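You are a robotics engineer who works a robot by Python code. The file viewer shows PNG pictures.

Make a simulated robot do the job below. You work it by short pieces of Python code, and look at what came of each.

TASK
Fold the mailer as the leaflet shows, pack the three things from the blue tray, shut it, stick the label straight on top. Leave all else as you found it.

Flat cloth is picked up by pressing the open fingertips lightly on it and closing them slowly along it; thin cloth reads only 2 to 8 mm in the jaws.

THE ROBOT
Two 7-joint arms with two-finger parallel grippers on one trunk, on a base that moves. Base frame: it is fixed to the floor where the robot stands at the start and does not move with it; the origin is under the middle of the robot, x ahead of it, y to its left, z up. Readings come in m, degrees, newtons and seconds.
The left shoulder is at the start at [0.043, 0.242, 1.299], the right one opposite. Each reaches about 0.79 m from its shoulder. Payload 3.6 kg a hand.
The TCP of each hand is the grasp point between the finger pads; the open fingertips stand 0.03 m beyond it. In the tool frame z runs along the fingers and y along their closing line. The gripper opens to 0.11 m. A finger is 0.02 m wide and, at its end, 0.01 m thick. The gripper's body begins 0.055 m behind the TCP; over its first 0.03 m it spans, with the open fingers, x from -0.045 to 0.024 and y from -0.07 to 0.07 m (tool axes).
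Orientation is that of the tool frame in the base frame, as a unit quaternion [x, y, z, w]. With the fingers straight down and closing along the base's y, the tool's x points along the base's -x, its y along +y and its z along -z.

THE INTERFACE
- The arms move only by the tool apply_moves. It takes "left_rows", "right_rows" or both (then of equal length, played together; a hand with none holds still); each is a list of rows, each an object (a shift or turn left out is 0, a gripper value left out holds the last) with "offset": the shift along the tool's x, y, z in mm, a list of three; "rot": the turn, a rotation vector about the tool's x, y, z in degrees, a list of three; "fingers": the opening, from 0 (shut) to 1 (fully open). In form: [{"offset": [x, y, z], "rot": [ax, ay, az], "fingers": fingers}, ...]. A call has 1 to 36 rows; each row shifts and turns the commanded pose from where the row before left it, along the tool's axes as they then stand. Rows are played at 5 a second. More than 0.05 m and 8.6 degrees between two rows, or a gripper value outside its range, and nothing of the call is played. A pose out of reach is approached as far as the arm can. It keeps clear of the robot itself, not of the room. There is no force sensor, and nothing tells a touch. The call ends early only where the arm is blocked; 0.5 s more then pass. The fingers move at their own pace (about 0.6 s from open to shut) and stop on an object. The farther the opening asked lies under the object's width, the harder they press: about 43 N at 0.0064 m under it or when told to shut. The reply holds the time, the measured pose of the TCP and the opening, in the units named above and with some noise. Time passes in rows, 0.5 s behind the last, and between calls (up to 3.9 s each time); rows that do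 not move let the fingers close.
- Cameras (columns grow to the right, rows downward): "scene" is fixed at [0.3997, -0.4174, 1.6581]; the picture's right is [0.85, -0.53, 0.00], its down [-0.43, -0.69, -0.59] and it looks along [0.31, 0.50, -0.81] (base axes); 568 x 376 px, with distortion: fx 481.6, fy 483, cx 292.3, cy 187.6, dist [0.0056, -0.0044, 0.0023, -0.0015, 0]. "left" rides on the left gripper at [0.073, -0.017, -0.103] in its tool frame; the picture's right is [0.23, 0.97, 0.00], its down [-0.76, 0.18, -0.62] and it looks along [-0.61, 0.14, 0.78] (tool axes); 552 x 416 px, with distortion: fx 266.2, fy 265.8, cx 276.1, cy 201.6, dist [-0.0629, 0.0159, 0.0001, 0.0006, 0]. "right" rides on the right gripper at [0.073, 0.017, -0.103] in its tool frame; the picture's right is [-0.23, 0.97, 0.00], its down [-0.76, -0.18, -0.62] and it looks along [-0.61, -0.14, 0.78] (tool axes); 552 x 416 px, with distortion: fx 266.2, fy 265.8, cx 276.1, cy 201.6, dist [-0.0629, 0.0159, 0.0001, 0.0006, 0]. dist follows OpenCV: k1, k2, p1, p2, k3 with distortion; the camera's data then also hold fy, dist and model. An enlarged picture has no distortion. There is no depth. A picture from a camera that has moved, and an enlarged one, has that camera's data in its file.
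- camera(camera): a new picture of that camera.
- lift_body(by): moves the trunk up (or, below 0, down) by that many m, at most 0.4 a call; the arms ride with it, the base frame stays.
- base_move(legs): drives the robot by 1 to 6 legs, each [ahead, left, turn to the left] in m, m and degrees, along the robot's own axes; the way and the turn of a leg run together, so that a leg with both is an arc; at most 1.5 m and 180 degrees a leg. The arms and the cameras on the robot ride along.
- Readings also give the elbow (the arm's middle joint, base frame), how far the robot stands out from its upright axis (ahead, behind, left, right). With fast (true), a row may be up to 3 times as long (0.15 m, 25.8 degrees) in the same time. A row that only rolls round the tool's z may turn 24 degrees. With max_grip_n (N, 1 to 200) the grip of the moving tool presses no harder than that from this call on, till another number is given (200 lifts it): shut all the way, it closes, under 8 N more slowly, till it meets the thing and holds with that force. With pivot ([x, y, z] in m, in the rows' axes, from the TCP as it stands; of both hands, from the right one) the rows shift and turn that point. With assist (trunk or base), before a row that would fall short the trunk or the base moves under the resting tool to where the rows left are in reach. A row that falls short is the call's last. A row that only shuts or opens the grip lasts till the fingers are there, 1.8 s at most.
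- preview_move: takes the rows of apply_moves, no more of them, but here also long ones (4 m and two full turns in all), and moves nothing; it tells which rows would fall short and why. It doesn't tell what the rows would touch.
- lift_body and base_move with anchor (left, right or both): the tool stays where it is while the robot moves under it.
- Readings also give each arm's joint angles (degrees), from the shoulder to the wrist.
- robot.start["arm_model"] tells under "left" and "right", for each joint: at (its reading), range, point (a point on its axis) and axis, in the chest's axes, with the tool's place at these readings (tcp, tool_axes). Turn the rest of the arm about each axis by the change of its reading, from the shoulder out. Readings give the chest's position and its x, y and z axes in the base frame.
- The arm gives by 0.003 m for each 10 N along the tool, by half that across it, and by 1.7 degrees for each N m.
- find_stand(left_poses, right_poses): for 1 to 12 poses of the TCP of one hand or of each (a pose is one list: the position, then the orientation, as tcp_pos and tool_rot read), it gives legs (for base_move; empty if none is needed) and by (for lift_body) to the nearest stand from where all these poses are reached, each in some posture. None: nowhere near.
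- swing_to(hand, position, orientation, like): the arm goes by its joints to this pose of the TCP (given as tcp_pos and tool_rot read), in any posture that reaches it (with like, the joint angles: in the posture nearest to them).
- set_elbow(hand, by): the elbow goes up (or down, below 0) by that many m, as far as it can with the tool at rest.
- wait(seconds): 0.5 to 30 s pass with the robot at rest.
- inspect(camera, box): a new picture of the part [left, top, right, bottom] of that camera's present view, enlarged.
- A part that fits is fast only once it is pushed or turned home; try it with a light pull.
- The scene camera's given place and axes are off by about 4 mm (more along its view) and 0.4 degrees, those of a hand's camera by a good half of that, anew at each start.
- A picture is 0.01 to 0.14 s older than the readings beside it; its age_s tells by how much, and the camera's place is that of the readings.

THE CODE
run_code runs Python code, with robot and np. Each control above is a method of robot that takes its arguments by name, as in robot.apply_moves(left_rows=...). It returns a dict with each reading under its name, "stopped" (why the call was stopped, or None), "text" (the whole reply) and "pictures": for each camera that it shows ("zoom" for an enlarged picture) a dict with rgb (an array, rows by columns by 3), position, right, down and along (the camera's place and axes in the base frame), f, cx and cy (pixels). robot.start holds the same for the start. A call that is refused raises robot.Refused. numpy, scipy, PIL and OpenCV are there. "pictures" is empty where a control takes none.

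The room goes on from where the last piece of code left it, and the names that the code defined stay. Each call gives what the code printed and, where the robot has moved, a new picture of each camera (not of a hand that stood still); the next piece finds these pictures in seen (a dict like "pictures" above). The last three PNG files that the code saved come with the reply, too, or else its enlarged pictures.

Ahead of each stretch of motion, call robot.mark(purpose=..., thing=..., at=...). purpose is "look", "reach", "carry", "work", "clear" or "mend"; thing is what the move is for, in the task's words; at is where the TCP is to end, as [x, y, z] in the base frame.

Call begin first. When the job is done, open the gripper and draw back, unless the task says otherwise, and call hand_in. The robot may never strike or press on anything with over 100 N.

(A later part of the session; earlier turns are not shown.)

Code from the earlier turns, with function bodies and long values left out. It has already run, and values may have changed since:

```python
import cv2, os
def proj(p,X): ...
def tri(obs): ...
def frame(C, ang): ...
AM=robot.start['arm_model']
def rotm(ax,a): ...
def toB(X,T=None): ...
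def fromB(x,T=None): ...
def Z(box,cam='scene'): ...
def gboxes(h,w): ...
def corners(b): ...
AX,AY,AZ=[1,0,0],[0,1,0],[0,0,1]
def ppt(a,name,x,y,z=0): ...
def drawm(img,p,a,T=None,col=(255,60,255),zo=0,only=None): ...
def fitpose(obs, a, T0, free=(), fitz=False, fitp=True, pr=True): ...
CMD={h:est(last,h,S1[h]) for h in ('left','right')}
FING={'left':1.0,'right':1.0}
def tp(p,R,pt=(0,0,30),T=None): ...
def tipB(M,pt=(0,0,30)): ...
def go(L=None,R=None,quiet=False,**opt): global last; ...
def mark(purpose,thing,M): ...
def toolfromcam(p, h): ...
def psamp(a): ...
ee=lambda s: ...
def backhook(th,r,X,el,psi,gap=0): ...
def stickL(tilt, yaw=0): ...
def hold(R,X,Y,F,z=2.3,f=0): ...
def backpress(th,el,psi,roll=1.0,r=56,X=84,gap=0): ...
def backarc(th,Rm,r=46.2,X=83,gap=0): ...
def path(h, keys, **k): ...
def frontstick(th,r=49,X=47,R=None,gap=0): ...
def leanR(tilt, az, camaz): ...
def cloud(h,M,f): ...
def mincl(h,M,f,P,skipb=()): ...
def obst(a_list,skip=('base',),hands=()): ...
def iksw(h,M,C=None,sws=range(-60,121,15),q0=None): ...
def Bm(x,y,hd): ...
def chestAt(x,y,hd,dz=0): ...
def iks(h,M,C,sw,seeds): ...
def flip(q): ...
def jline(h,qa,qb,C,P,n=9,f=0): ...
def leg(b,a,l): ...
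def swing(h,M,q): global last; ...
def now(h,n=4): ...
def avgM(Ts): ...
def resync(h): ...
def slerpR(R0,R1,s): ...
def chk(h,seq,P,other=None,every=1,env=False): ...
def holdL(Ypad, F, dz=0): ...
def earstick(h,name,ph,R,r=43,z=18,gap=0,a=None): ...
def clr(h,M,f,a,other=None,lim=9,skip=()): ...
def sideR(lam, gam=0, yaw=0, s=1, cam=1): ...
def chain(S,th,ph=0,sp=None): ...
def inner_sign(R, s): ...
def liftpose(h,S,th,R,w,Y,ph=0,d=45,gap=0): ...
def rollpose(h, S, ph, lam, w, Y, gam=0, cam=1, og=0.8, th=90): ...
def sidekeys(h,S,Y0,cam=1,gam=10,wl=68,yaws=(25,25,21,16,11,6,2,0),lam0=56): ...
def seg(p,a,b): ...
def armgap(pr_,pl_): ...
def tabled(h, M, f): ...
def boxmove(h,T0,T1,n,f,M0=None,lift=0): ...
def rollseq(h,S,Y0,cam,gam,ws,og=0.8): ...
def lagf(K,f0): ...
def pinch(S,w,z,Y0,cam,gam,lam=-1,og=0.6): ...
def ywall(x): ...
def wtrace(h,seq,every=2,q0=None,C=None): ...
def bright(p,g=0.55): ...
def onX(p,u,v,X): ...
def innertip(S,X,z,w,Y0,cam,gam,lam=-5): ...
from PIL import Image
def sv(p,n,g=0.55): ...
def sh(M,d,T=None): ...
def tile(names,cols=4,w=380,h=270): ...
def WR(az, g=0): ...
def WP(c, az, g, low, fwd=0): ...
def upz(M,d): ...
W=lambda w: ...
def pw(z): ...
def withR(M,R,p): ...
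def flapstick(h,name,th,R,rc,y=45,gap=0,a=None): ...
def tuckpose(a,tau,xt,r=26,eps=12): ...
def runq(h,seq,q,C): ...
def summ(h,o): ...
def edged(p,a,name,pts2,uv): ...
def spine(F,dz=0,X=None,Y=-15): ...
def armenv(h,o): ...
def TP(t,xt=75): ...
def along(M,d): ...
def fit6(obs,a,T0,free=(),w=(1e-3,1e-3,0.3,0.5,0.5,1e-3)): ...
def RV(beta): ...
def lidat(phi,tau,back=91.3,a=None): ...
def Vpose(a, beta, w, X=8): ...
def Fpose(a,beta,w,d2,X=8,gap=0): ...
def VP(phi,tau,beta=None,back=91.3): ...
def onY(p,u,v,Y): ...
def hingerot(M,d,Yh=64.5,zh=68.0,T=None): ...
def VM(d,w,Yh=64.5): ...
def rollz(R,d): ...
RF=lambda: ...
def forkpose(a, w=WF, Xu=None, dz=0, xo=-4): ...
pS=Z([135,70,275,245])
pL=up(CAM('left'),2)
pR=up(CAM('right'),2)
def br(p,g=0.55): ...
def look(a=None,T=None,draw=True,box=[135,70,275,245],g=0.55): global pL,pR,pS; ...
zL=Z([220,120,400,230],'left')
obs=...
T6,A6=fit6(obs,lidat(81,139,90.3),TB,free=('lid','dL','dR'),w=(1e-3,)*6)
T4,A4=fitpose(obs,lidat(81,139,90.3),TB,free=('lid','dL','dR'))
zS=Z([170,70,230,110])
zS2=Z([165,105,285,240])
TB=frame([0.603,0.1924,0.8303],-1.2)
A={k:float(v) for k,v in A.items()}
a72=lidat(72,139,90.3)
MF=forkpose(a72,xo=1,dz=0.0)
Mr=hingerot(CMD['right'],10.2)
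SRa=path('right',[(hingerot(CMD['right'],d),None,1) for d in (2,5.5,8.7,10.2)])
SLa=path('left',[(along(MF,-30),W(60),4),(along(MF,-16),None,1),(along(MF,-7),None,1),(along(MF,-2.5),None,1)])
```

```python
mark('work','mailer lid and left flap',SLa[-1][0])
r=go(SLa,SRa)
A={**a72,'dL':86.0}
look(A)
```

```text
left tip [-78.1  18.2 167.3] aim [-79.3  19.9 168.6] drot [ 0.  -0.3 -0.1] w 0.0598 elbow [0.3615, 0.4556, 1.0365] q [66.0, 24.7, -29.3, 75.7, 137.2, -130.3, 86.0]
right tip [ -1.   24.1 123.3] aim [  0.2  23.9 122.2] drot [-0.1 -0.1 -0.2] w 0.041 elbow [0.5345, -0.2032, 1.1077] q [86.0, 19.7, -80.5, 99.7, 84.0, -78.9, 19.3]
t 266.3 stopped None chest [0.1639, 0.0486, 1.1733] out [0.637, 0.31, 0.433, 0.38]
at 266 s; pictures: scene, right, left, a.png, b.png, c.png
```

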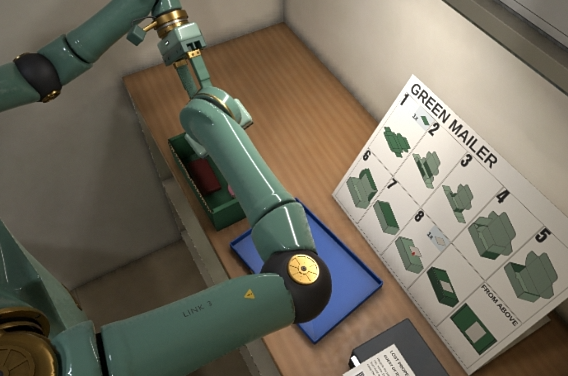

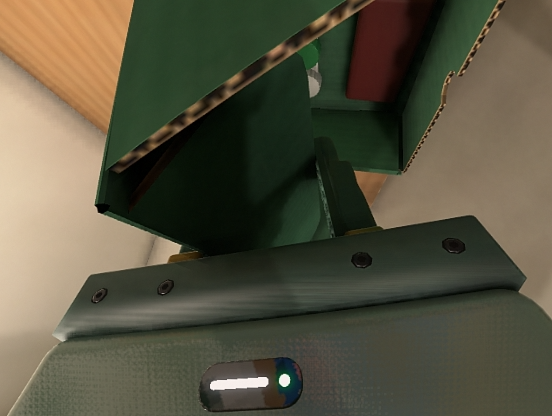

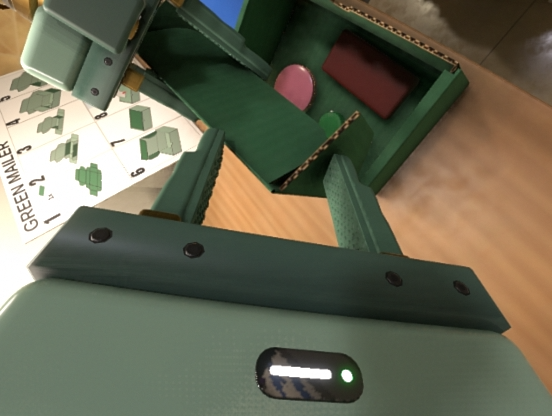

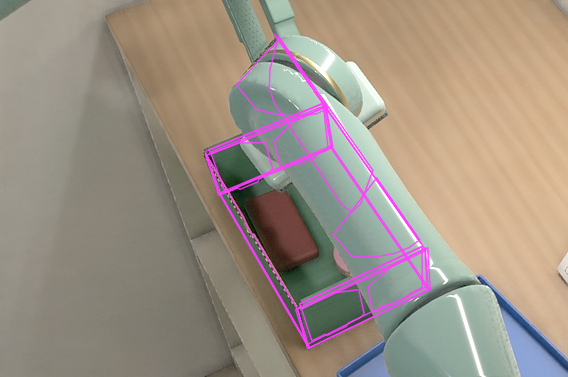

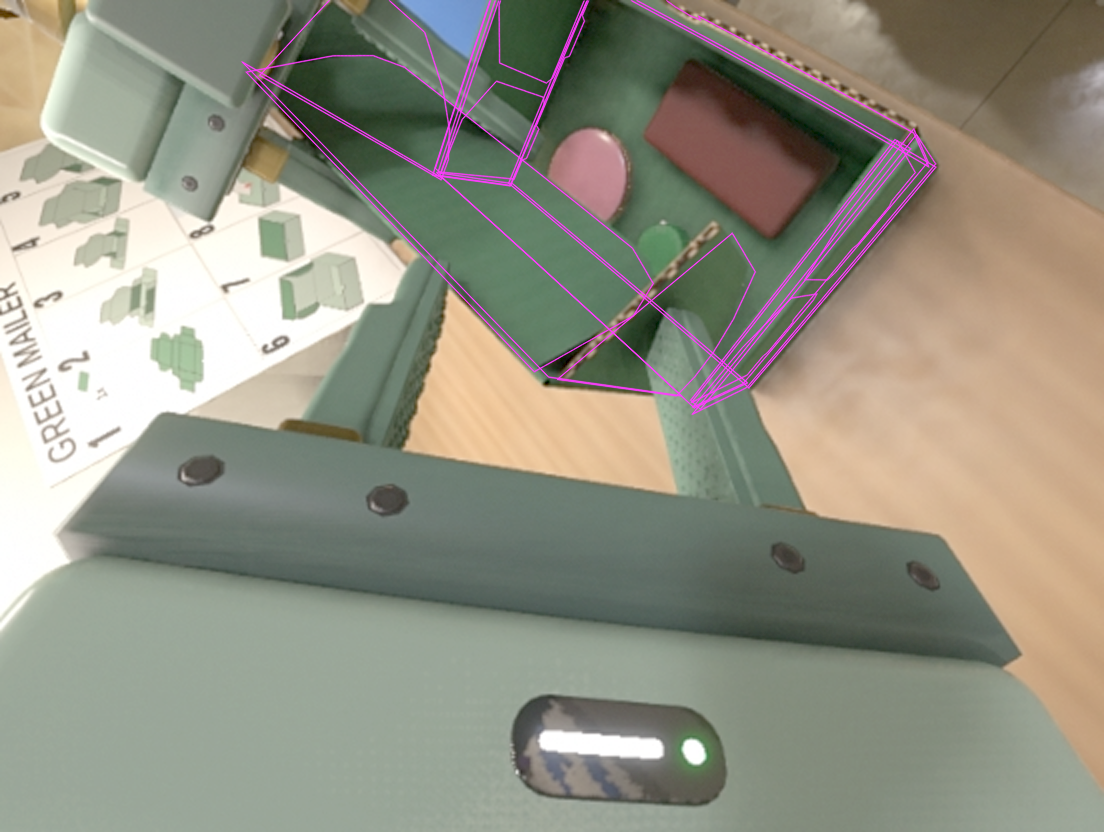

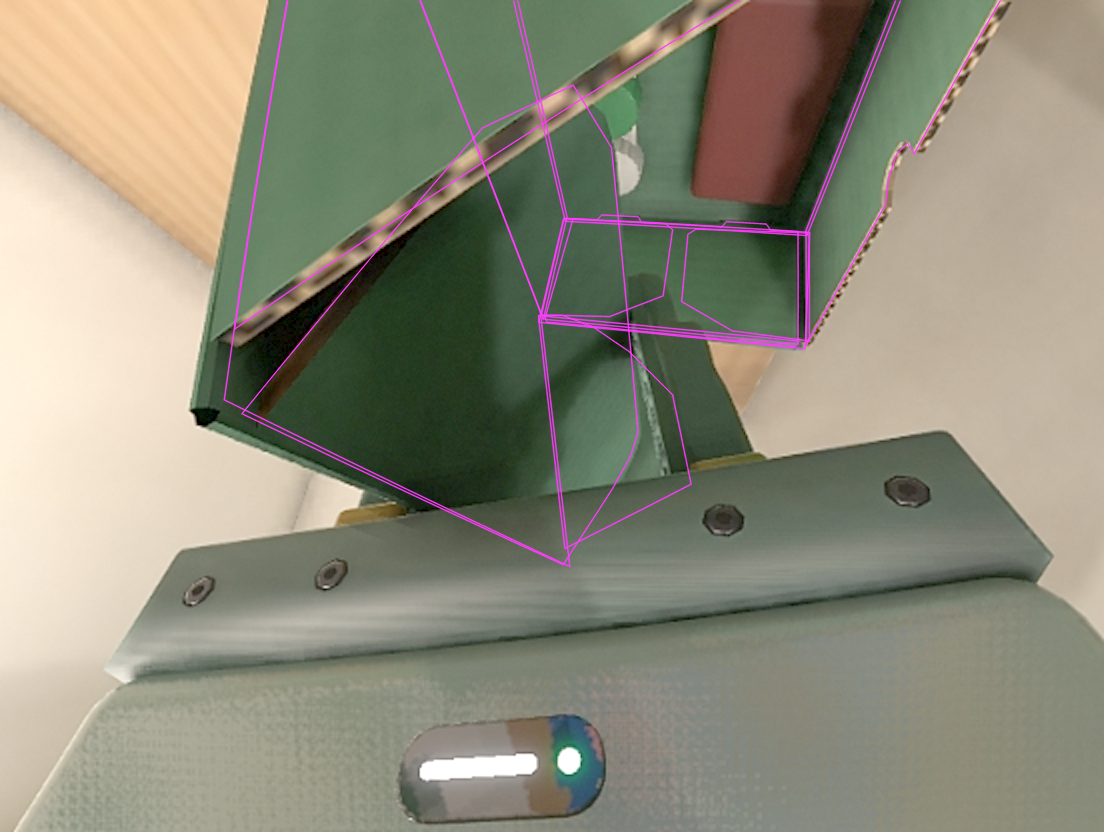

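```python
zL=Z([170,95,290,200],'left');zS=Z([170,60,230,110])
def drawg(img,p,h,M,f,names=None,col=(255,255,0)):
    for n,b in gboxes(h,f).items():
        if names and n not in names: continue
        C=corners(b)/1000@M[:3,:3].T+M[:3,3];uv=proj(p,C);cb=corners(b)
        for i in range(8):
            for j in range(i+1,8):
                if (cb[i]!=cb[j]).sum()==1: cv2.line(img,tuple(np.round(uv[i]*8).astype(int)),tuple(np.round(uv[j]*8).astype(int)),col,1,cv2.LINE_AA,3)
    return img
EL=now('left',6)
im=bright(zL,0.5).copy();im=drawg(im,zL,'left',toolfromcam(zL,'left') if 0 else EL,W(60),['tip-']);Image.fromarray(im).save('a.png')
sv(zL,'b.png',0.5);sv(zS,'c.png',0.55)
print(tipB(EL,(10,-30,30)),tipB(EL,(-10,-30,30)),ppt(A,'lid',0,125.8))
```

```text
[-57.0049  15.6598 190.0257] [-59.9088  35.2307 187.1023] [  0.      24.7801 186.792 ]
at 266 s; pictures: a.png, b.png, c.png
```

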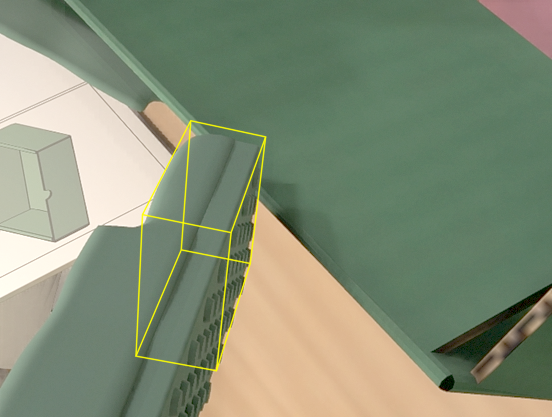

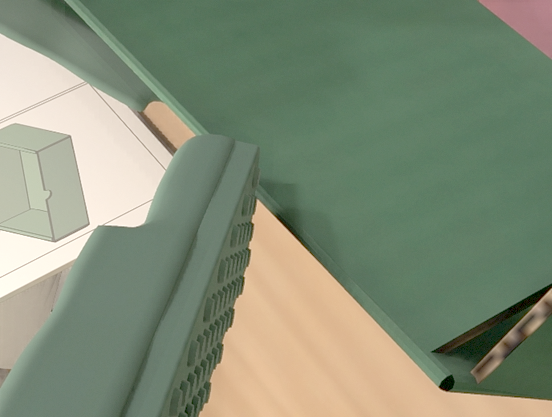

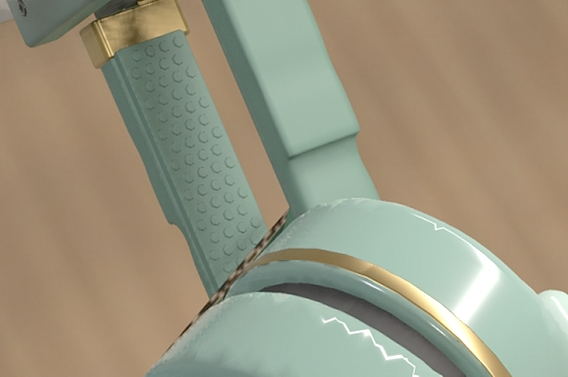

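```python
resync('right');resync('left')
M0=CMD['right'];print((TB[:3,:3].T@M0[:3,:3]).round(2),tipB(M0))
def mv(M,d): M=M.copy();M[:3,3]+=M[:3,:3]@np.array(d,float)/1000;return M
a80={**A,'tuck':80.0,'dL':91.0}
RP=leanR(32,0,0)
def flapR(phi,ang=90.0,d=33,l=86):
    a={**lidat(phi,80,90.3),'dR':ang};p=ppt(a,'dR',d,l,-1.15);return tp(p,RP,(-10,0,30))
MP=flapR(72)
print('MP',tipB(MP),tipB(MP,(-10,0,30)))
K=[(mv(M0,[0,3,0]),W(50),1),(mv(M0,[0,7,0]),W(59),1),(mv(M0,[0,10.5,-1]),W(68),1),(mv(M0,[0,12,-6]),W(78),1),(mv(M0,[0,12,-20]),W(78),1)]
M1=K[-1][0]
M2=sh(M1,[50,0,12]);M3=sh(M1,[118,0,10])
M4=tp(tipB(MP)+[36,3,8],slerpR(M0[:3,:3],RP,0.45)) if 0 else None
S=path('right',K+[(M2,None,2),(M3,None,2)])
for i,(M,f) in enumerate(S):
    aa={**a80,'tuck':[130,115,95,88,80][min(i,4)]}
    print(i,tipB(M).round(1),round(f*110),clr('right',M,f,aa,other=('left',CMD['left'],W(60)),lim=7))
```

```text
[[ 0.87  0.02 -0.5 ]
 [ 0.18 -0.95  0.26]
 [-0.47 -0.32 -0.83]] [ -0.5819  25.2563 123.4037]
MP [106.6305   5.6941 133.4432] [ 98.15     5.6941 138.7424]
0 [ -0.5  22.4 122.5] 50 {'tip+|tuck': 0.5, 'fin+|tuck': 0.4, 'tip-|lid': 1.5, 'fin-|lid': 1.7, 'fin-|tuck': 1.8, 'car-|lid': 0.3, 'car-|tuck': 0.3, 'rail|lid': 1.5, 'rail|tuck': 1.5}
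1 [ -0.4  18.6 121.2] 59 {'tip+|tuck': 5.3, 'fin+|tuck': 0.5, 'tip-|lid': 2.0, 'fin-|lid': 2.2, 'fin-|tuck': 2.3, 'car-|lid': 0.7, 'car-|tuck': 0.8, 'rail|lid': 1.5, 'rail|tuck': 1.5}
2 [  0.2  15.  120.9] 68 {'fin+|tuck': 3.1, 'car+|tuck': 2.6, 'tip-|lid': 3.0, 'fin-|lid': 3.2, 'fin-|tuck': 3.3, 'car-|lid': 1.8, 'car-|tuck': 1.8, 'rail|lid': 2.3, 'rail|tuck': 2.3}
3 [  2.7  12.3 124.6] 78 {'tip-|lid': 6.5, 'fin-|lid': 6.7, 'fin-|tuck': 6.8, 'car-|lid': 5.9, 'car-|tuck': 5.9, 'rail|lid': 6.7, 'rail|tuck': 4.2}
4 [  9.7   8.6 136.1] 78 {'tip-|lid': 6.6, 'fin-|lid': 6.8, 'fin-|tuck': 6.8}
5 [ 30.    8.4 144.2] 78 {}
6 [ 59.7   8.6 148.1] 78 {}
7 [ 91.3   8.6 147.9] 78 {}
8 [127.7   8.6 146.1] 78 {}
at 266 s; pictures: none, as the robot has not moved
```

```python
RP=M0[:3,:3].copy()
MP=flapR(72,89.0)
K2=K+[(M2,None,2),(sh(M1,[90,0,12]),None,1),(sh(MP,[24,2,10]),None,1),(sh(MP,[30,1,6]),0,1),(sh(MP,[26,0,3]),0,1),(sh(MP,[16,0,1]),0,1),(sh(MP,[7,0,0]),0,1),(sh(MP,[2,0,0]),0,1),(MP,0,1)]
S=path('right',K2)
for i,(M,f) in enumerate(S):
    if i>3: print(i,tipB(M).round(1),round(f*110),clr('right',M,f,a80,other=('left',CMD['left'],W(60)),lim=7))
wtrace('right',S,every=4)
ML=sh(CMD['left'],[0,0,-0.8])
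SL_=path('left',[(ML,None,1)])
mark('work','mailer right flap',MP)
r=go(SL_,S)
A={**a80,'dR':89.0}
look(A)
```

```text
4 [  9.7   8.6 136.1] 78 {'tip-|lid': 6.6, 'fin-|lid': 6.8, 'fin-|tuck': 6.8}
5 [ 31.7   8.4 144.2] 78 {}
6 [ 59.7   8.6 148.1] 78 {}
7 [ 79.    8.5 148.1] 78 {}
8 [ 99.7   8.6 148.1] 78 {}
9 [131.4   9.5 144.1] 78 {}
10 [137.4   8.5 140.1] 0 {}
11 [133.4   7.5 137.1] 0 {}
12 [123.4   7.5 135.1] 0 {}
13 [114.4   7.5 134.1] 0 {'tip+|dR': 2.6, 'tip-|dR': 3.5}
14 [109.4   7.5 134.1] 0 {'tip+|dR': -1.6, 'tip-|dR': -0.6}
15 [107.4   7.5 134.1] 0 {'tip+|dR': -3.3, 'tip-|dR': -2.3}
0 [ 86.  20. -81. 100.  84. -79.  20.] wall w/e/g [479. 177. 476.] elb [ 0.54 -0.2   1.11]  
4 [ 88.  22. -81. 105.  85. -81.  23.] wall w/e/g [469. 167. 466.] elb [ 0.54 -0.21  1.11]  
8 [ 87.  38. -78. 118.  90. -81.  19.] wall w/e/g [379.  79. 376.] elb [ 0.52 -0.3   1.12]  
12 [ 85.  43. -78. 120.  89. -79.  17.] wall w/e/g [355.  56. 353.] elb [ 0.51 -0.32  1.11]  
15 [ 85.  40. -78. 119.  88. -79.  18.] wall w/e/g [371.  71. 369.] elb [ 0.51 -0.31  1.11]  
left tip [-78.2  18.4 167. ] aim [-78.8  18.9 166.8] drot [ 0.  -0.2 -0. ] w 0.0598 elbow [0.3615, 0.4556, 1.0365] q [65.9, 24.7, -29.2, 75.6, 137.1, -130.1, 85.7]
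right tip [109.7   7.1 135. ] aim [107.4   7.5 134.1] drot [ 0.3  0.2 -0.1] w 0.0 elbow [0.5092, -0.3129, 1.114] q [84.9, 40.3, -78.2, 119.3, 87.3, -79.0, 18.4]
t 269.8 stopped None chest [0.1637, 0.0486, 1.1733] out [0.637, 0.31, 0.433, 0.488]
at 270 s; pictures: scene, right, a.png, b.png, c.png
```

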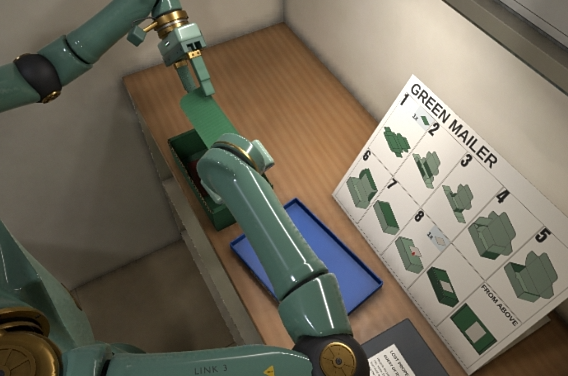

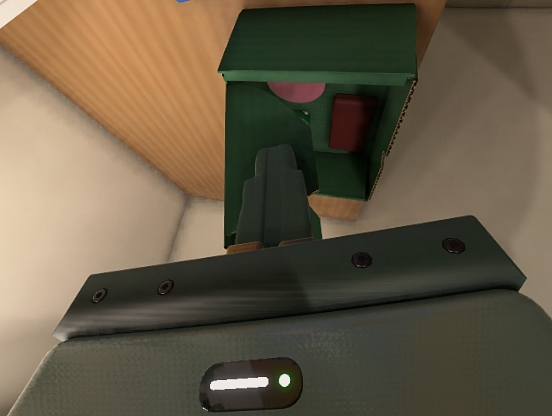

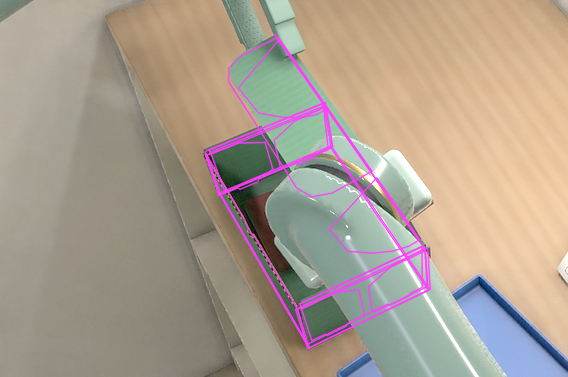

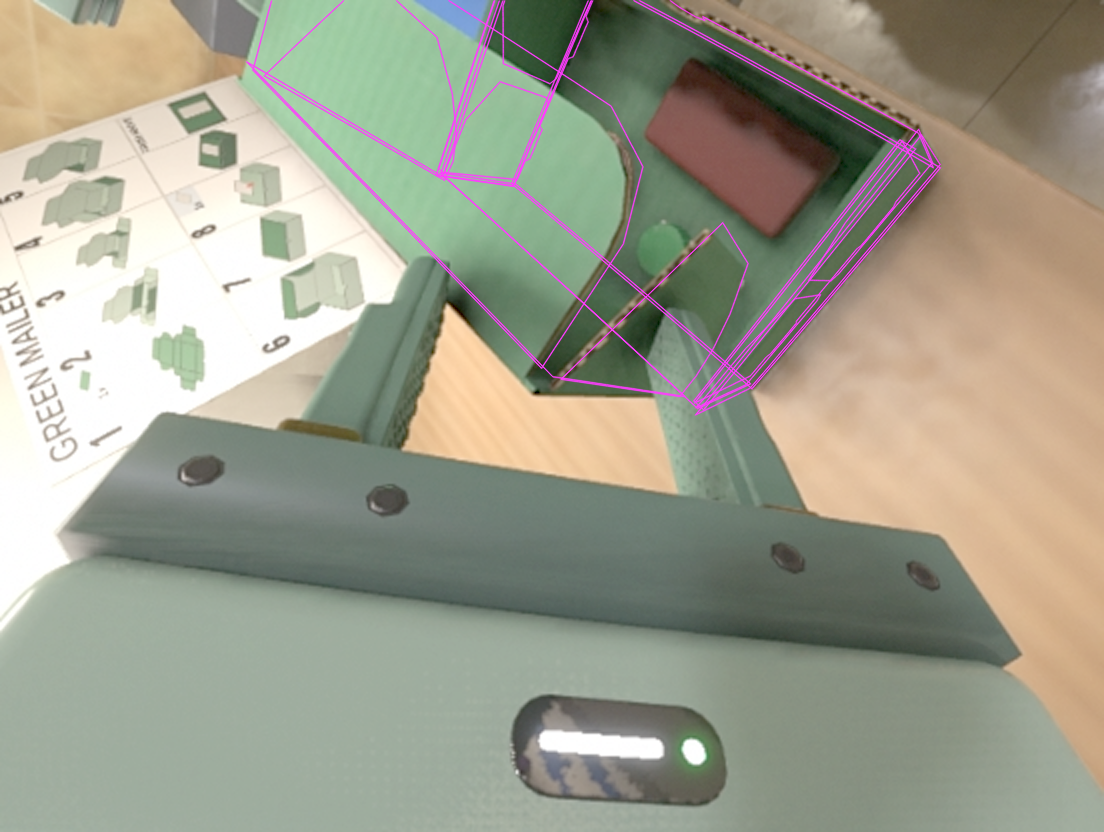

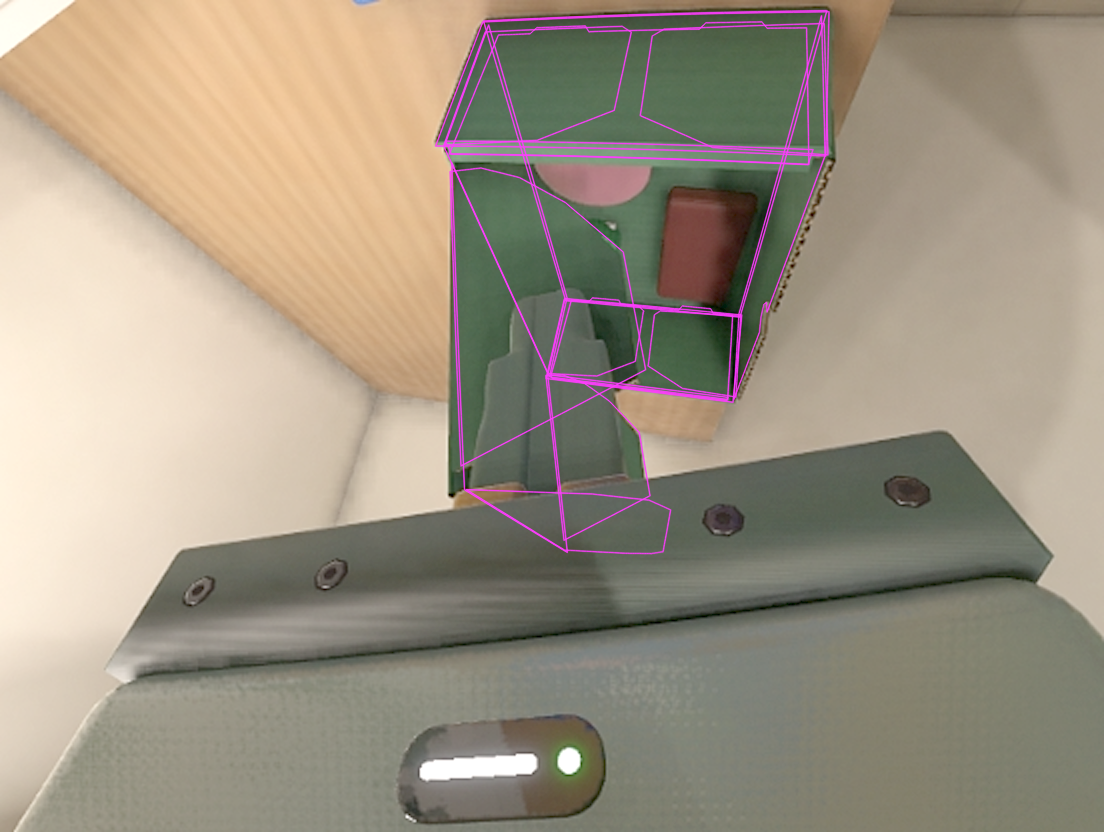

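```python
zR=Z([205,55,345,160],'right');sv(zR,'a.png',0.4)
zR2=Z([215,130,365,255],'right');sv(zR2,'b.png',0.4)
zL=Z([200,50,400,215],'left');sv(zL,'c.png',0.45)
```

```text
at 270 s; pictures: a.png, b.png, c.png
```

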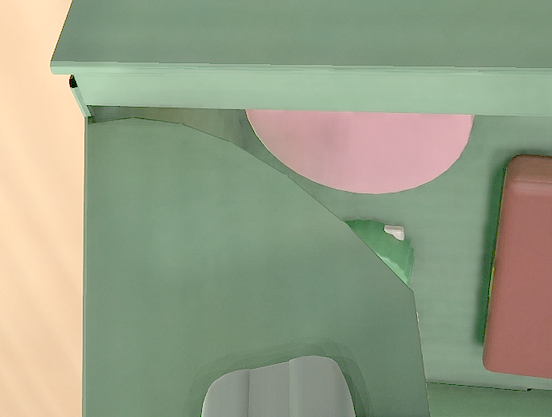

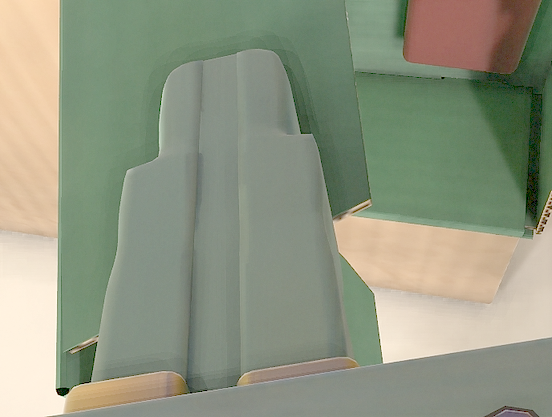

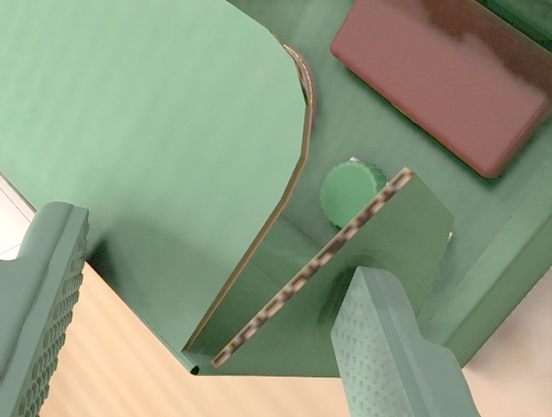

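```python
obsR=[(zR,413,290,'dR',57,55,-1.15),(zR2,371,203,'dR',57,97,0),(zR2,62,391,'lid',97,125.8,0),(zR2,68,350,'dR',0,117,0),(zR,51,68,'oR',67,65,-1.15),(zR,87,123,'dR',0,3,-1.15),(zR,135,117,'dR',12,5,-1.15),
(pR,829,10,'base',108.5,-65,-1),(pR,484,18,'base',108.5,65,-1),(pR,832,158,'front',105,-65.5,0),(pR,737,400,'front',-105,-65.5,0)]
Tr_,Ar=fitpose(obsR,A,TB,free=('lid','dR'),fitz=True)
obsL=[(zL,407,171,'dL',-57,97,0),(zL,194,370,'lid',-97,125.8,0),(zL,217,364,'dL',0,117,0),(zL,453,217,'dL',-57,55,-1.15),(pL,917,126,'front',-105,-65.5,0),(pL,936,164,'base',-108.5,-65,-1),(pL,752,384,'base',-108.5,65,-1),(pL,243,83,'lid',97,125.8,0),(zL,288,207,'tuck',-92.5,37,0),(zL,306,153,'tuck',-86,52.5,0),(zL,188,348,'tuck',-92.5,2.5,0)]
Tl_,Al=fitpose(obsL,A,TB,free=('lid','dL','tuck'),fitz=True)
print(tipB(now('right',6),(-10,0,30)),tipB(now('left',6),(10,30,30)))
```

```text
d [-0.96  1.58  0.12  0.18] C [0.602  0.194  0.8305] ang -1.08 {'lid': np.float64(16.1), 'dR': np.float64(89.7)} res [-0.1  0.6  0.2 -1.1  0.3  0.8 -0.8 -0.7  0.3  0.3 -1.1 -0.2  1.3  0.
  0.8 -0.8  0.1  0.4 -0.6  0.4 -0.3  0.3]
d [-0.16 -3.72  0.16 -5.67] C [0.6028 0.1887 0.8246] ang -1.04 {'lid': np.float64(13.5), 'dL': np.float64(89.8), 'tuck': np.float64(94.5)} res [-0.2  1.2 -0.7 -0.2 -1.1  1.1 -0.4 -0.3 -1.2 -0.   0.8 -0.3  0.2 -0.3
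  0.5  0.1  0.1  2.3  1.9 -3.3  0.  -0.3]
[ 99.1026   4.0919 139.7122] [-97.5297   3.9073 148.911 ]
at 270 s; pictures: none, as the robot has not moved
```

```python
TB=frame([0.6025,0.1930,0.8303],-1.1)
resync('left');resync('right')
ph0=73.6
cor=lambda ph: ppt(lidat(ph,80,90.3),'lid',0,125.8)
fl=lambda ph: ppt({**lidat(ph,80,90.3),'dR':90},'dR',35,86)
ML0=CMD['left'].copy();MR0=CMD['right'].copy()
phs=[72.5,70,66.5,62.5,58,53.5,49,46]
SL_=[(sh(ML0,cor(p)-cor(ph0)+[0,0,-0.7]),W(60)) for p in phs]
SR_=[(sh(MR0,fl(p)-fl(ph0)),0) for p in phs]
for p,(M,f),(M2,f2) in zip(phs,SL_,SR_):
    a={**lidat(p,82,90.3),'dR':90,'dL':90};print(p,clr('left',M,f,a,lim=5),clr('right',M2,f2,a,lim=8))
wtrace('left',SL_,every=7);wtrace('right',SR_,every=7)
mark('work','mailer lid',SL_[-1][0])
r=go(SL_,SR_)
A={**lidat(46,82,90.3),'dR':90.,'dL':88.}
look(A)
```

```text
72.5 {'tip+|dL': -0.7, 'tip-|lid': 0.3, 'tip-|tuck': 0.0} {'tip+|dR': 2.8, 'tip-|dR': 2.5}
70 {'tip+|dL': -0.1, 'tip-|lid': 0.3, 'tip-|tuck': 0.0} {'tip+|dR': 2.7, 'tip-|dR': 2.6}
66.5 {'tip+|dL': -1.1, 'tip-|lid': 0.3, 'tip-|tuck': -0.0} {'tip+|dR': 2.5, 'tip-|dR': 2.6}
62.5 {'tip+|dL': -0.1, 'tip-|lid': 0.3, 'tip-|tuck': -0.1} {'tip+|dR': 2.4, 'tip-|dR': 2.6}
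58 {'tip+|dL': -0.6, 'tip-|lid': 0.2, 'tip-|tuck': -0.1} {'tip+|dR': 2.3, 'tip-|dR': 2.4}
53.5 {'tip+|dL': -0.2, 'tip-|lid': 0.2, 'tip-|tuck': -0.2} {'tip+|dR': 2.3, 'tip-|dR': 2.3}
49 {'tip+|dL': 0.3, 'tip-|lid': 0.1, 'tip-|tuck': -0.3} {'tip+|dR': 2.3, 'tip-|dR': 2.3}
46 {'tip+|dL': 0.5, 'tip-|lid': 0.1, 'tip-|tuck': -0.3} {'tip+|dR': 2.3, 'tip-|dR': 2.2}
0 [  66.   25.  -29.   76.  137. -130.   86.] wall w/e/g [151. 115. 149.] elb [0.36 0.46 1.03]  
7 [  55.   30.  -26.   91.  136. -126.   87.] wall w/e/g [151.  96. 149.] elb [0.32 0.48 1.  ]  
0 [ 85.  40. -78. 119.  87. -79.  19.] wall w/e/g [370.  69. 368.] elb [ 0.51 -0.31  1.11]  
7 [ 80.  40. -81. 124.  79. -78.  23.] wall w/e/g [370.  67. 368.] elb [ 0.5  -0.31  1.09]  
left tip [-76.5 -32.1 137.3] aim [-77.7 -31.8 137. ] drot [ 0.  -0.  -0.1] w 0.0598 elbow [0.3176, 0.4769, 0.9992] q [54.9, 30.4, -26.3, 91.1, 136.4, -126.4, 87.5]
right tip [108.8 -19.8  98.1] aim [109.  -20.5  99.9] drot [-0.   0.2  0.1] w 0.0 elbow [0.5051, -0.3144, 1.0913] q [80.0, 40.5, -80.6, 123.9, 78.9, -78.1, 23.0]
t 271.9 stopped None chest [0.1645, 0.049, 1.173] out [0.585, 0.31, 0.464, 0.488]
at 272 s; pictures: scene, right, left, a.png, b.png, c.png
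```

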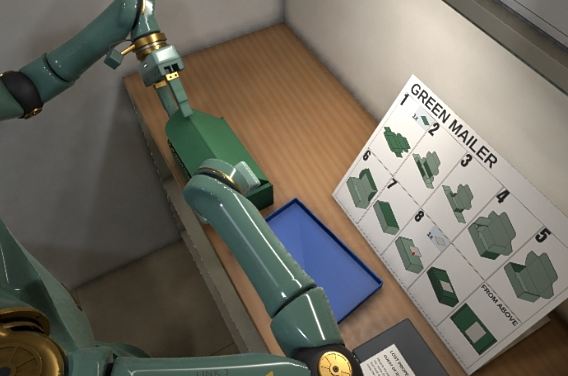

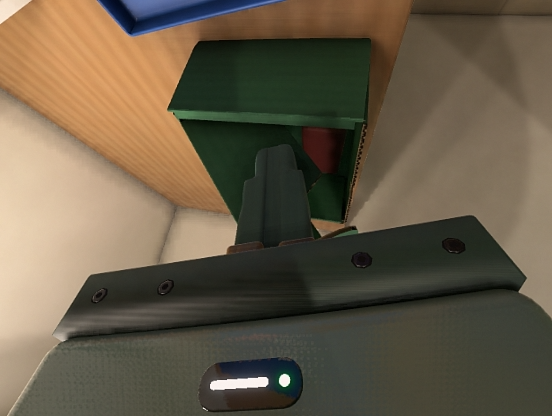

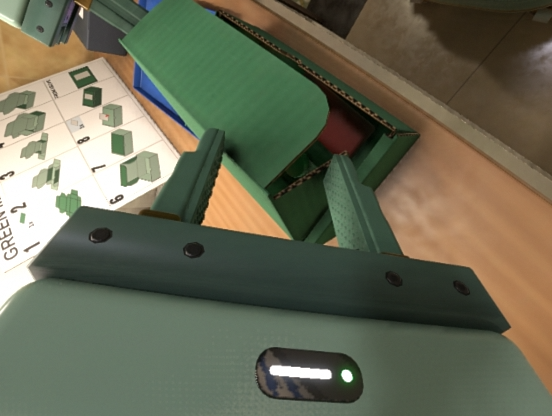

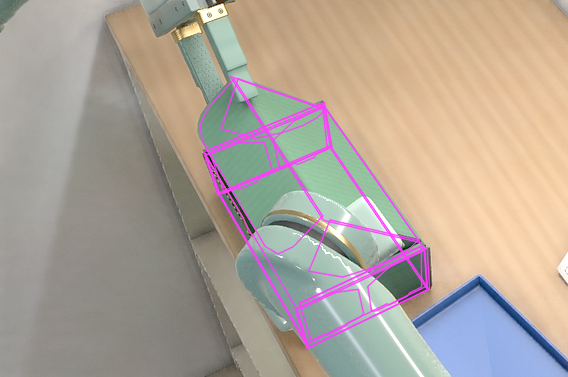

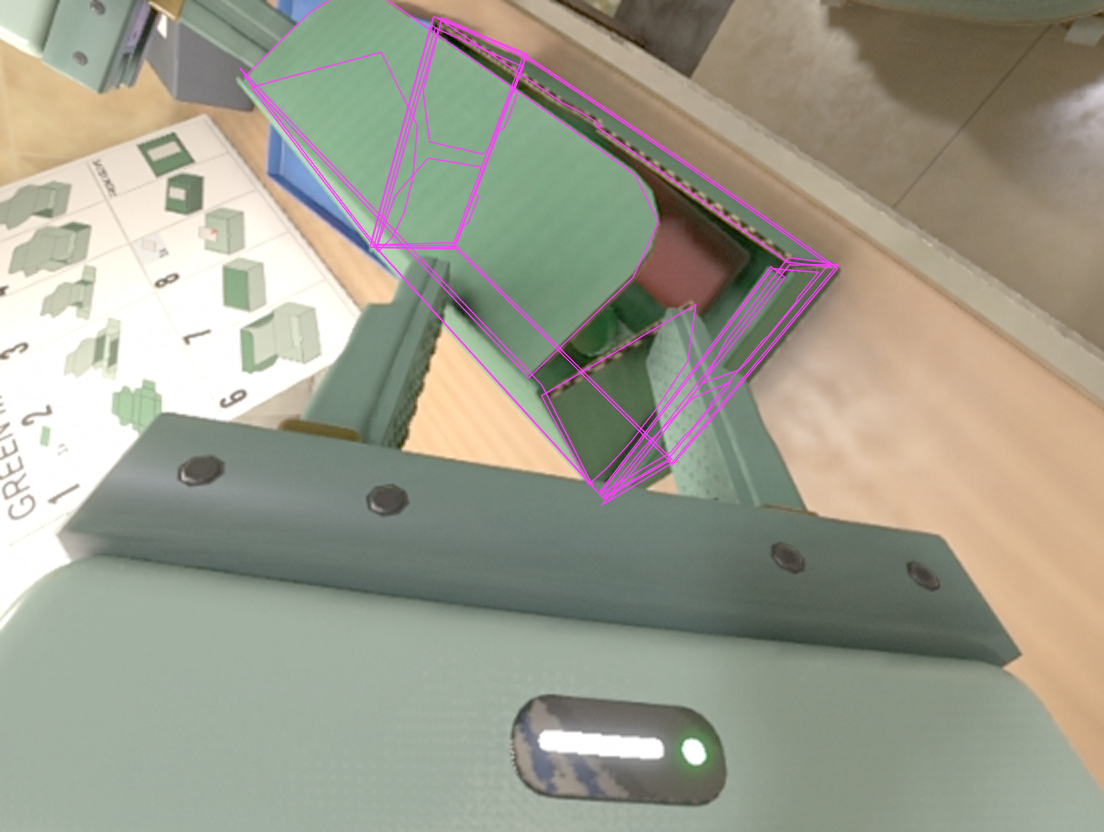

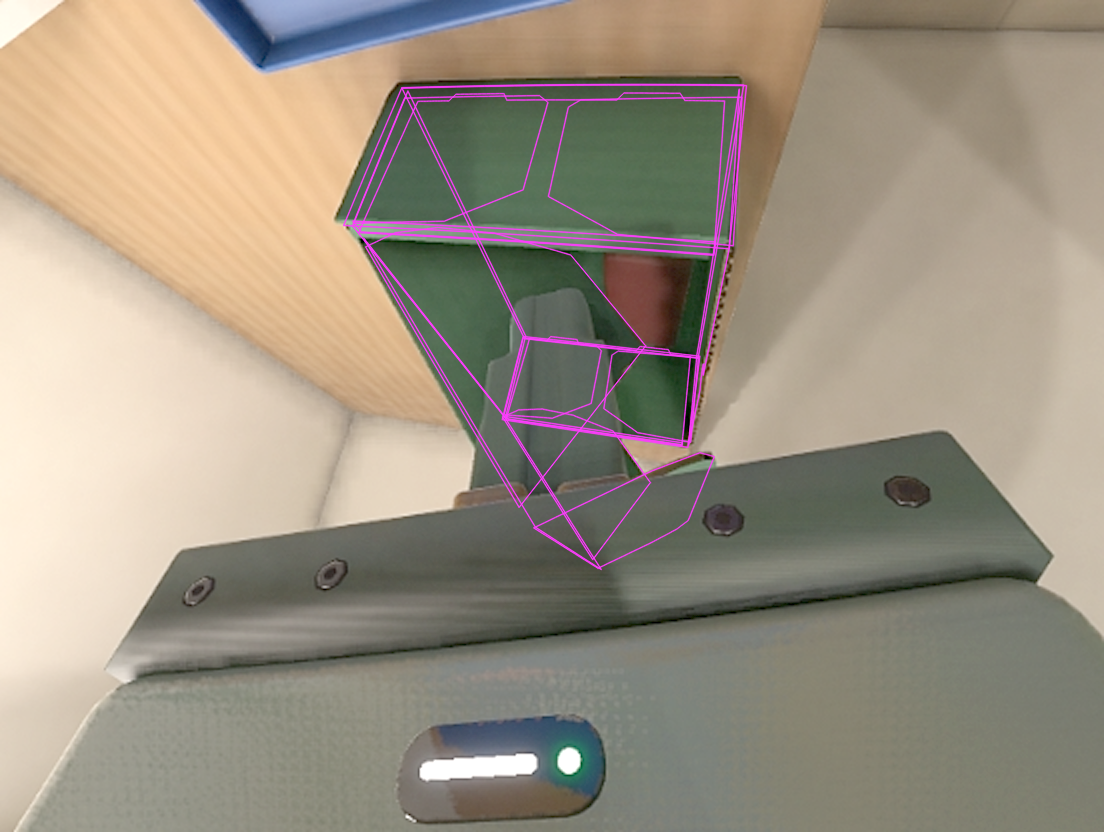

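```python
resync('left');resync('right')
ML0=CMD['left'].copy();MR0=CMD['right'].copy()
e0,e1=tipB(ML0,(10,-30,30)),tipB(ML0,(-10,-30,30));c46=cor(46);print(e0,e1,c46)
s=(c46[1]-e0[1])/(e1[1]-e0[1]);xc=10-20*s;pc=e0+s*(e1-e0);print('contact x',xc,pc)
PT=(xc,-30,30)
def forkat(ph,lean,dz=0,dX=0):
    R=TB[:3,:3]@rotm(AY,np.radians(45-lean))@TB[:3,:3].T@ML0[:3,:3]
    return tp(pc+cor(ph)-c46+[dX,0,dz],R,PT)
KL=[(43.5,42),(39,36),(33,29),(26.5,22),(20,16),(14.5,13),(10,12),(6.5,12),(4.2,12)]
SL_=[(forkat(p,l),W(60)) for p,l in KL]
for (p,l),(M,f) in zip(KL,SL_):
    a={**lidat(p,82 if p>10 else 70,90.3),'dR':88,'dL':88};print(p,tipB(M).round(1),(TB[:3,:3].T@M[:3,2]).round(2),clr('left',M,f,a,lim=9))
qL=wtrace('left',SL_,every=2)
def RB(lean,beta): return TB[:3,:3]@rotm(AX,np.radians(beta))@TB[:3,:3].T@leanR(lean,0,0)
MB=tp([38,65.6,55],RB(38,-14),(0,10,30))
SRb=path('right',[sh(MR0,[14,0,0]),tp([140,45,95],RB(34,2)),tp([120,92,75],RB(36,-8)),sh(MB,[5,10,2]),MB])
chk('right',SRb,obst(lidat(47,55,90.3)) if 0 else np.vstack(list(psamp(lidat(47,55,90.3)).values())),env=True)
wtrace('right',SRb,every=3)
```

```text
[-56.0955 -34.9313 159.6707] [-58.9595 -15.3535 156.754 ] [  0.     -23.7336 157.642 ]
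contact x -1.4391859043886956 [-57.7336 -23.7336 158.0025]
43.5 [-79.2 -35.1 134.5] [ 0.67 -0.   -0.74] {'tip+|dL': 2.2, 'tip-|lid': 0.2, 'tip-|tuck': -0.0}
39 [-81.1 -41.7 129.4] [ 0.59 -0.   -0.8 ] {'tip+|dL': 7.1, 'tip-|lid': 0.1, 'tip-|tuck': -0.1}
33 [-83.1 -49.4 121.7] [ 0.49 -0.   -0.87] {'tip-|lid': -0.0, 'tip-|tuck': -0.2}
26.5 [-84.6 -56.5 112.6] [ 0.38 -0.   -0.92] {'tip-|lid': -0.1, 'tip-|tuck': -0.3}
20 [-85.6 -62.1 102.3] [ 0.28 -0.   -0.96] {'tip-|lid': -0.2, 'tip-|tuck': -0.4}
14.5 [-86.  -65.7  92.3] [ 0.23 -0.   -0.97] {'tip-|lid': -0.3, 'tip-|tuck': -0.5}
10 [-86.1 -67.8  83.1] [ 0.22 -0.   -0.98] {'tip-|lid': -0.4, 'tip-|tuck': -0.6}
6.5 [-86.1 -68.9  75.5] [ 0.22 -0.   -0.98] {'tip+|oL': 8.0, 'tip-|lid': -0.4, 'tip-|tuck': -0.7}
4.2 [-86.1 -69.3  70.5] [ 0.22 -0.   -0.98] {'tip+|oL': 8.1, 'tip-|lid': -0.5, 'tip-|tuck': -0.7}
0 [  56.   31.  -28.   93.  135. -127.   89.] wall w/e/g [158.  92. 156.] elb [0.32 0.48 1.  ]  
2 [  59.   34.  -35.  100.  131. -130.   97.] wall w/e/g [195.  82. 193.] elb [0.32 0.49 1.01]  
4 [  62.   35.  -44.  105.  127. -134.  106.] wall w/e/g [238.  79. 240.] elb [0.33 0.49 1.03]  
6 [  61.   34.  -46.  107.  124. -135.  107.] wall w/e/g [253.  82. 256.] elb [0.32 0.49 1.02]  
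8 [  58.   34.  -45.  107.  121. -135.  106.] wall w/e/g [253.  85. 256.] elb [0.32 0.49 1.01]  
right 0:17.4tip-/z91/e73 1:26.0tip-/z91/e70 2:32.4tip+/z90/e69 3:34.7tip+/z89/e67 4:30.1tip+/z80/e59 5:22.4tip+/z68/e46 6:15.5tip+/z59/e48 7:13.9tip+/z51/e67 8:10.4tip+/z46/e62 9:0.9tip+/z44/e60
0 [ 80.  43. -80. 125.  79. -77.  21.] wall w/e/g [356.  53. 354.] elb [ 0.5  -0.33  1.09]  
3 [ 81.  43. -77. 101. 108. -72.  -5.] wall w/e/g [324.  53. 327.] elb [ 0.5  -0.33  1.1 ]  
6 [ 80.  28. -76.  72. 125. -78. -17.] wall w/e/g [359. 130. 361.] elb [ 0.52 -0.25  1.08]  
9 [ 79.  19. -76.  64. 125. -76. -16.] wall w/e/g [412. 178. 415.] elb [ 0.53 -0.2   1.07]
at 272 s; pictures: none, as the robot has not moved
```

```python
SR_=path('right',[(sh(MR0,[6,0,0]),0,1),(sh(MR0,[14,0,0]),0,1)])
mark('work','mailer lid',SL_[-1][0])
r=go(SL_,SR_)
A={**lidat(4.5,66,90.3),'dR':88.,'dL':88.}
look(A)
```

```text
left tip [-85.8 -69.4  71.5] aim [-86.1 -69.3  70.5] drot [0.1 0.  0.3] w 0.0599 elbow [0.3196, 0.4859, 1.006] q [58.0, 33.8, -44.8, 107.1, 121.4, -135.7, 107.0]
right tip [123.8 -18.5  99. ] aim [123.1 -19.7  99. ] drot [-0.1  0.1  0. ] w 0.0 elbow [0.5017, -0.329, 1.095] q [79.6, 43.4, -80.1, 125.2, 79.4, -77.1, 21.2]
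t 273.9 stopped None chest [0.1643, 0.049, 1.1731] out [0.53, 0.31, 0.475, 0.501]
at 274 s; pictures: scene, right, left, a.png, b.png, c.png
```

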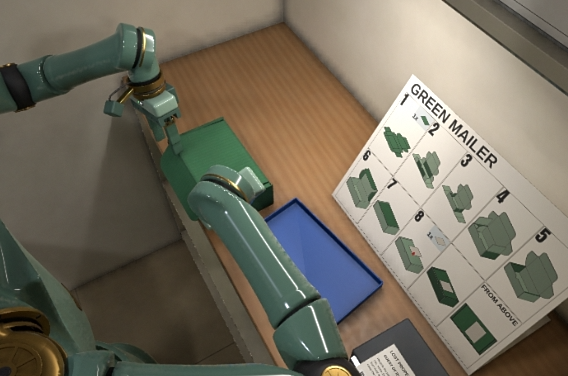

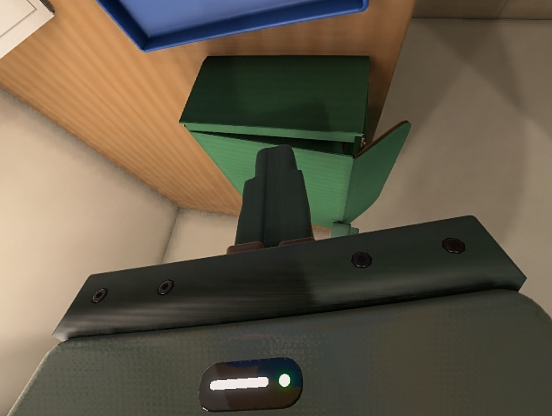

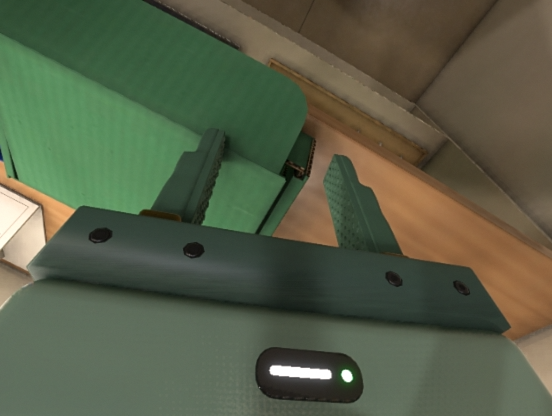

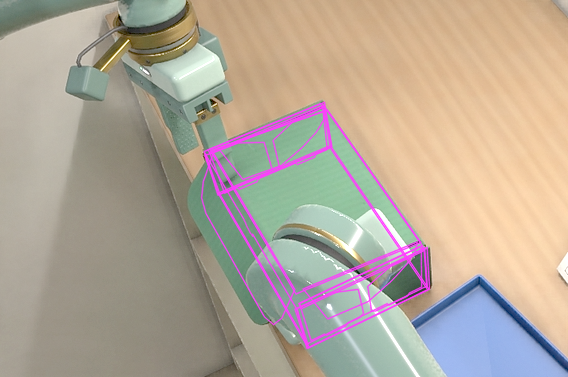

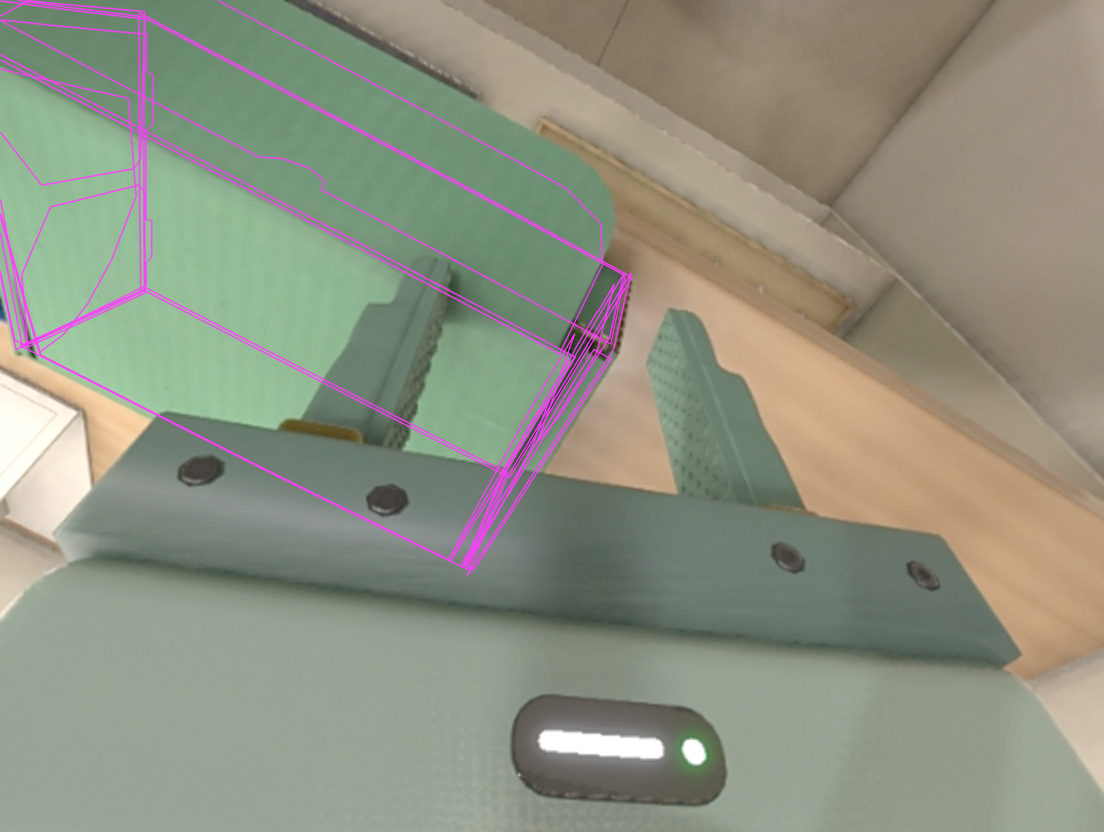

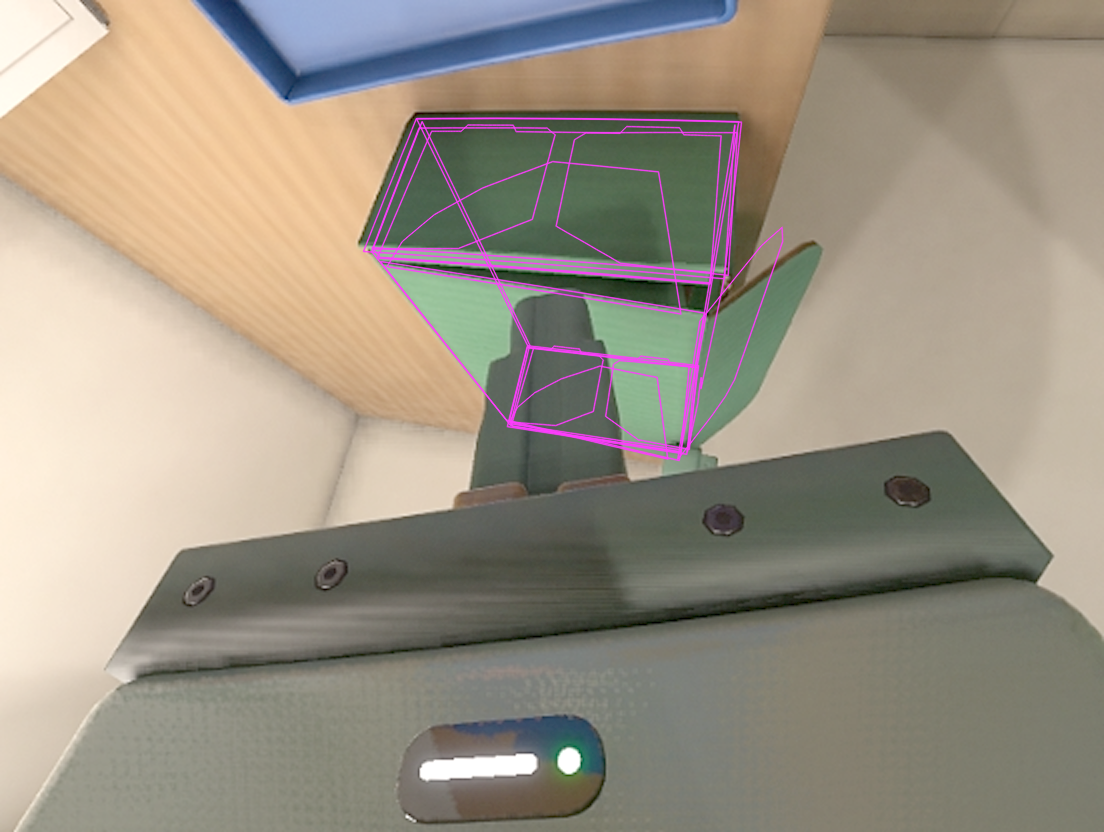

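```python
zR=Z([320,100,430,185],'right');sv(zR,'a.png',0.4)
zL=Z([240,60,350,230],'left');sv(zL,'b.png',0.45)
for t in (40,45,50,55):
    a=lidat(4.7,t,90.3)
    print(t,[proj(pR,fromB(ppt(a,'tuck',*p)))[0].round() for p in [(92.5,37,0),(86,52.5,0),(70.5,59,0)]],[proj(pL,fromB(ppt(a,'tuck',*p)))[0].round() for p in [(-92.5,37,0),(-86,52.5,0),(-70.5,59,0)]])
Image.fromarray(drawm(bright(pR,0.55).copy(),pR,lidat(4.7,48,90.3),only=['tuck'])).save('c.png')
```

```text
40 [array([800., 278.]), array([835., 270.]), array([837., 286.])] [array([619., 238.]), array([624., 181.]), array([587., 134.])]
45 [array([794., 271.]), array([826., 260.]), array([829., 276.])] [array([617., 242.]), array([620., 187.]), array([584., 143.])]
50 [array([788., 264.]), array([817., 252.]), array([819., 267.])] [array([614., 246.]), array([616., 194.]), array([581., 153.])]
55 [array([781., 258.]), array([808., 244.]), array([809., 259.])] [array([611., 251.]), array([612., 202.]), array([577., 162.])]
at 274 s; pictures: a.png, b.png, c.png
```

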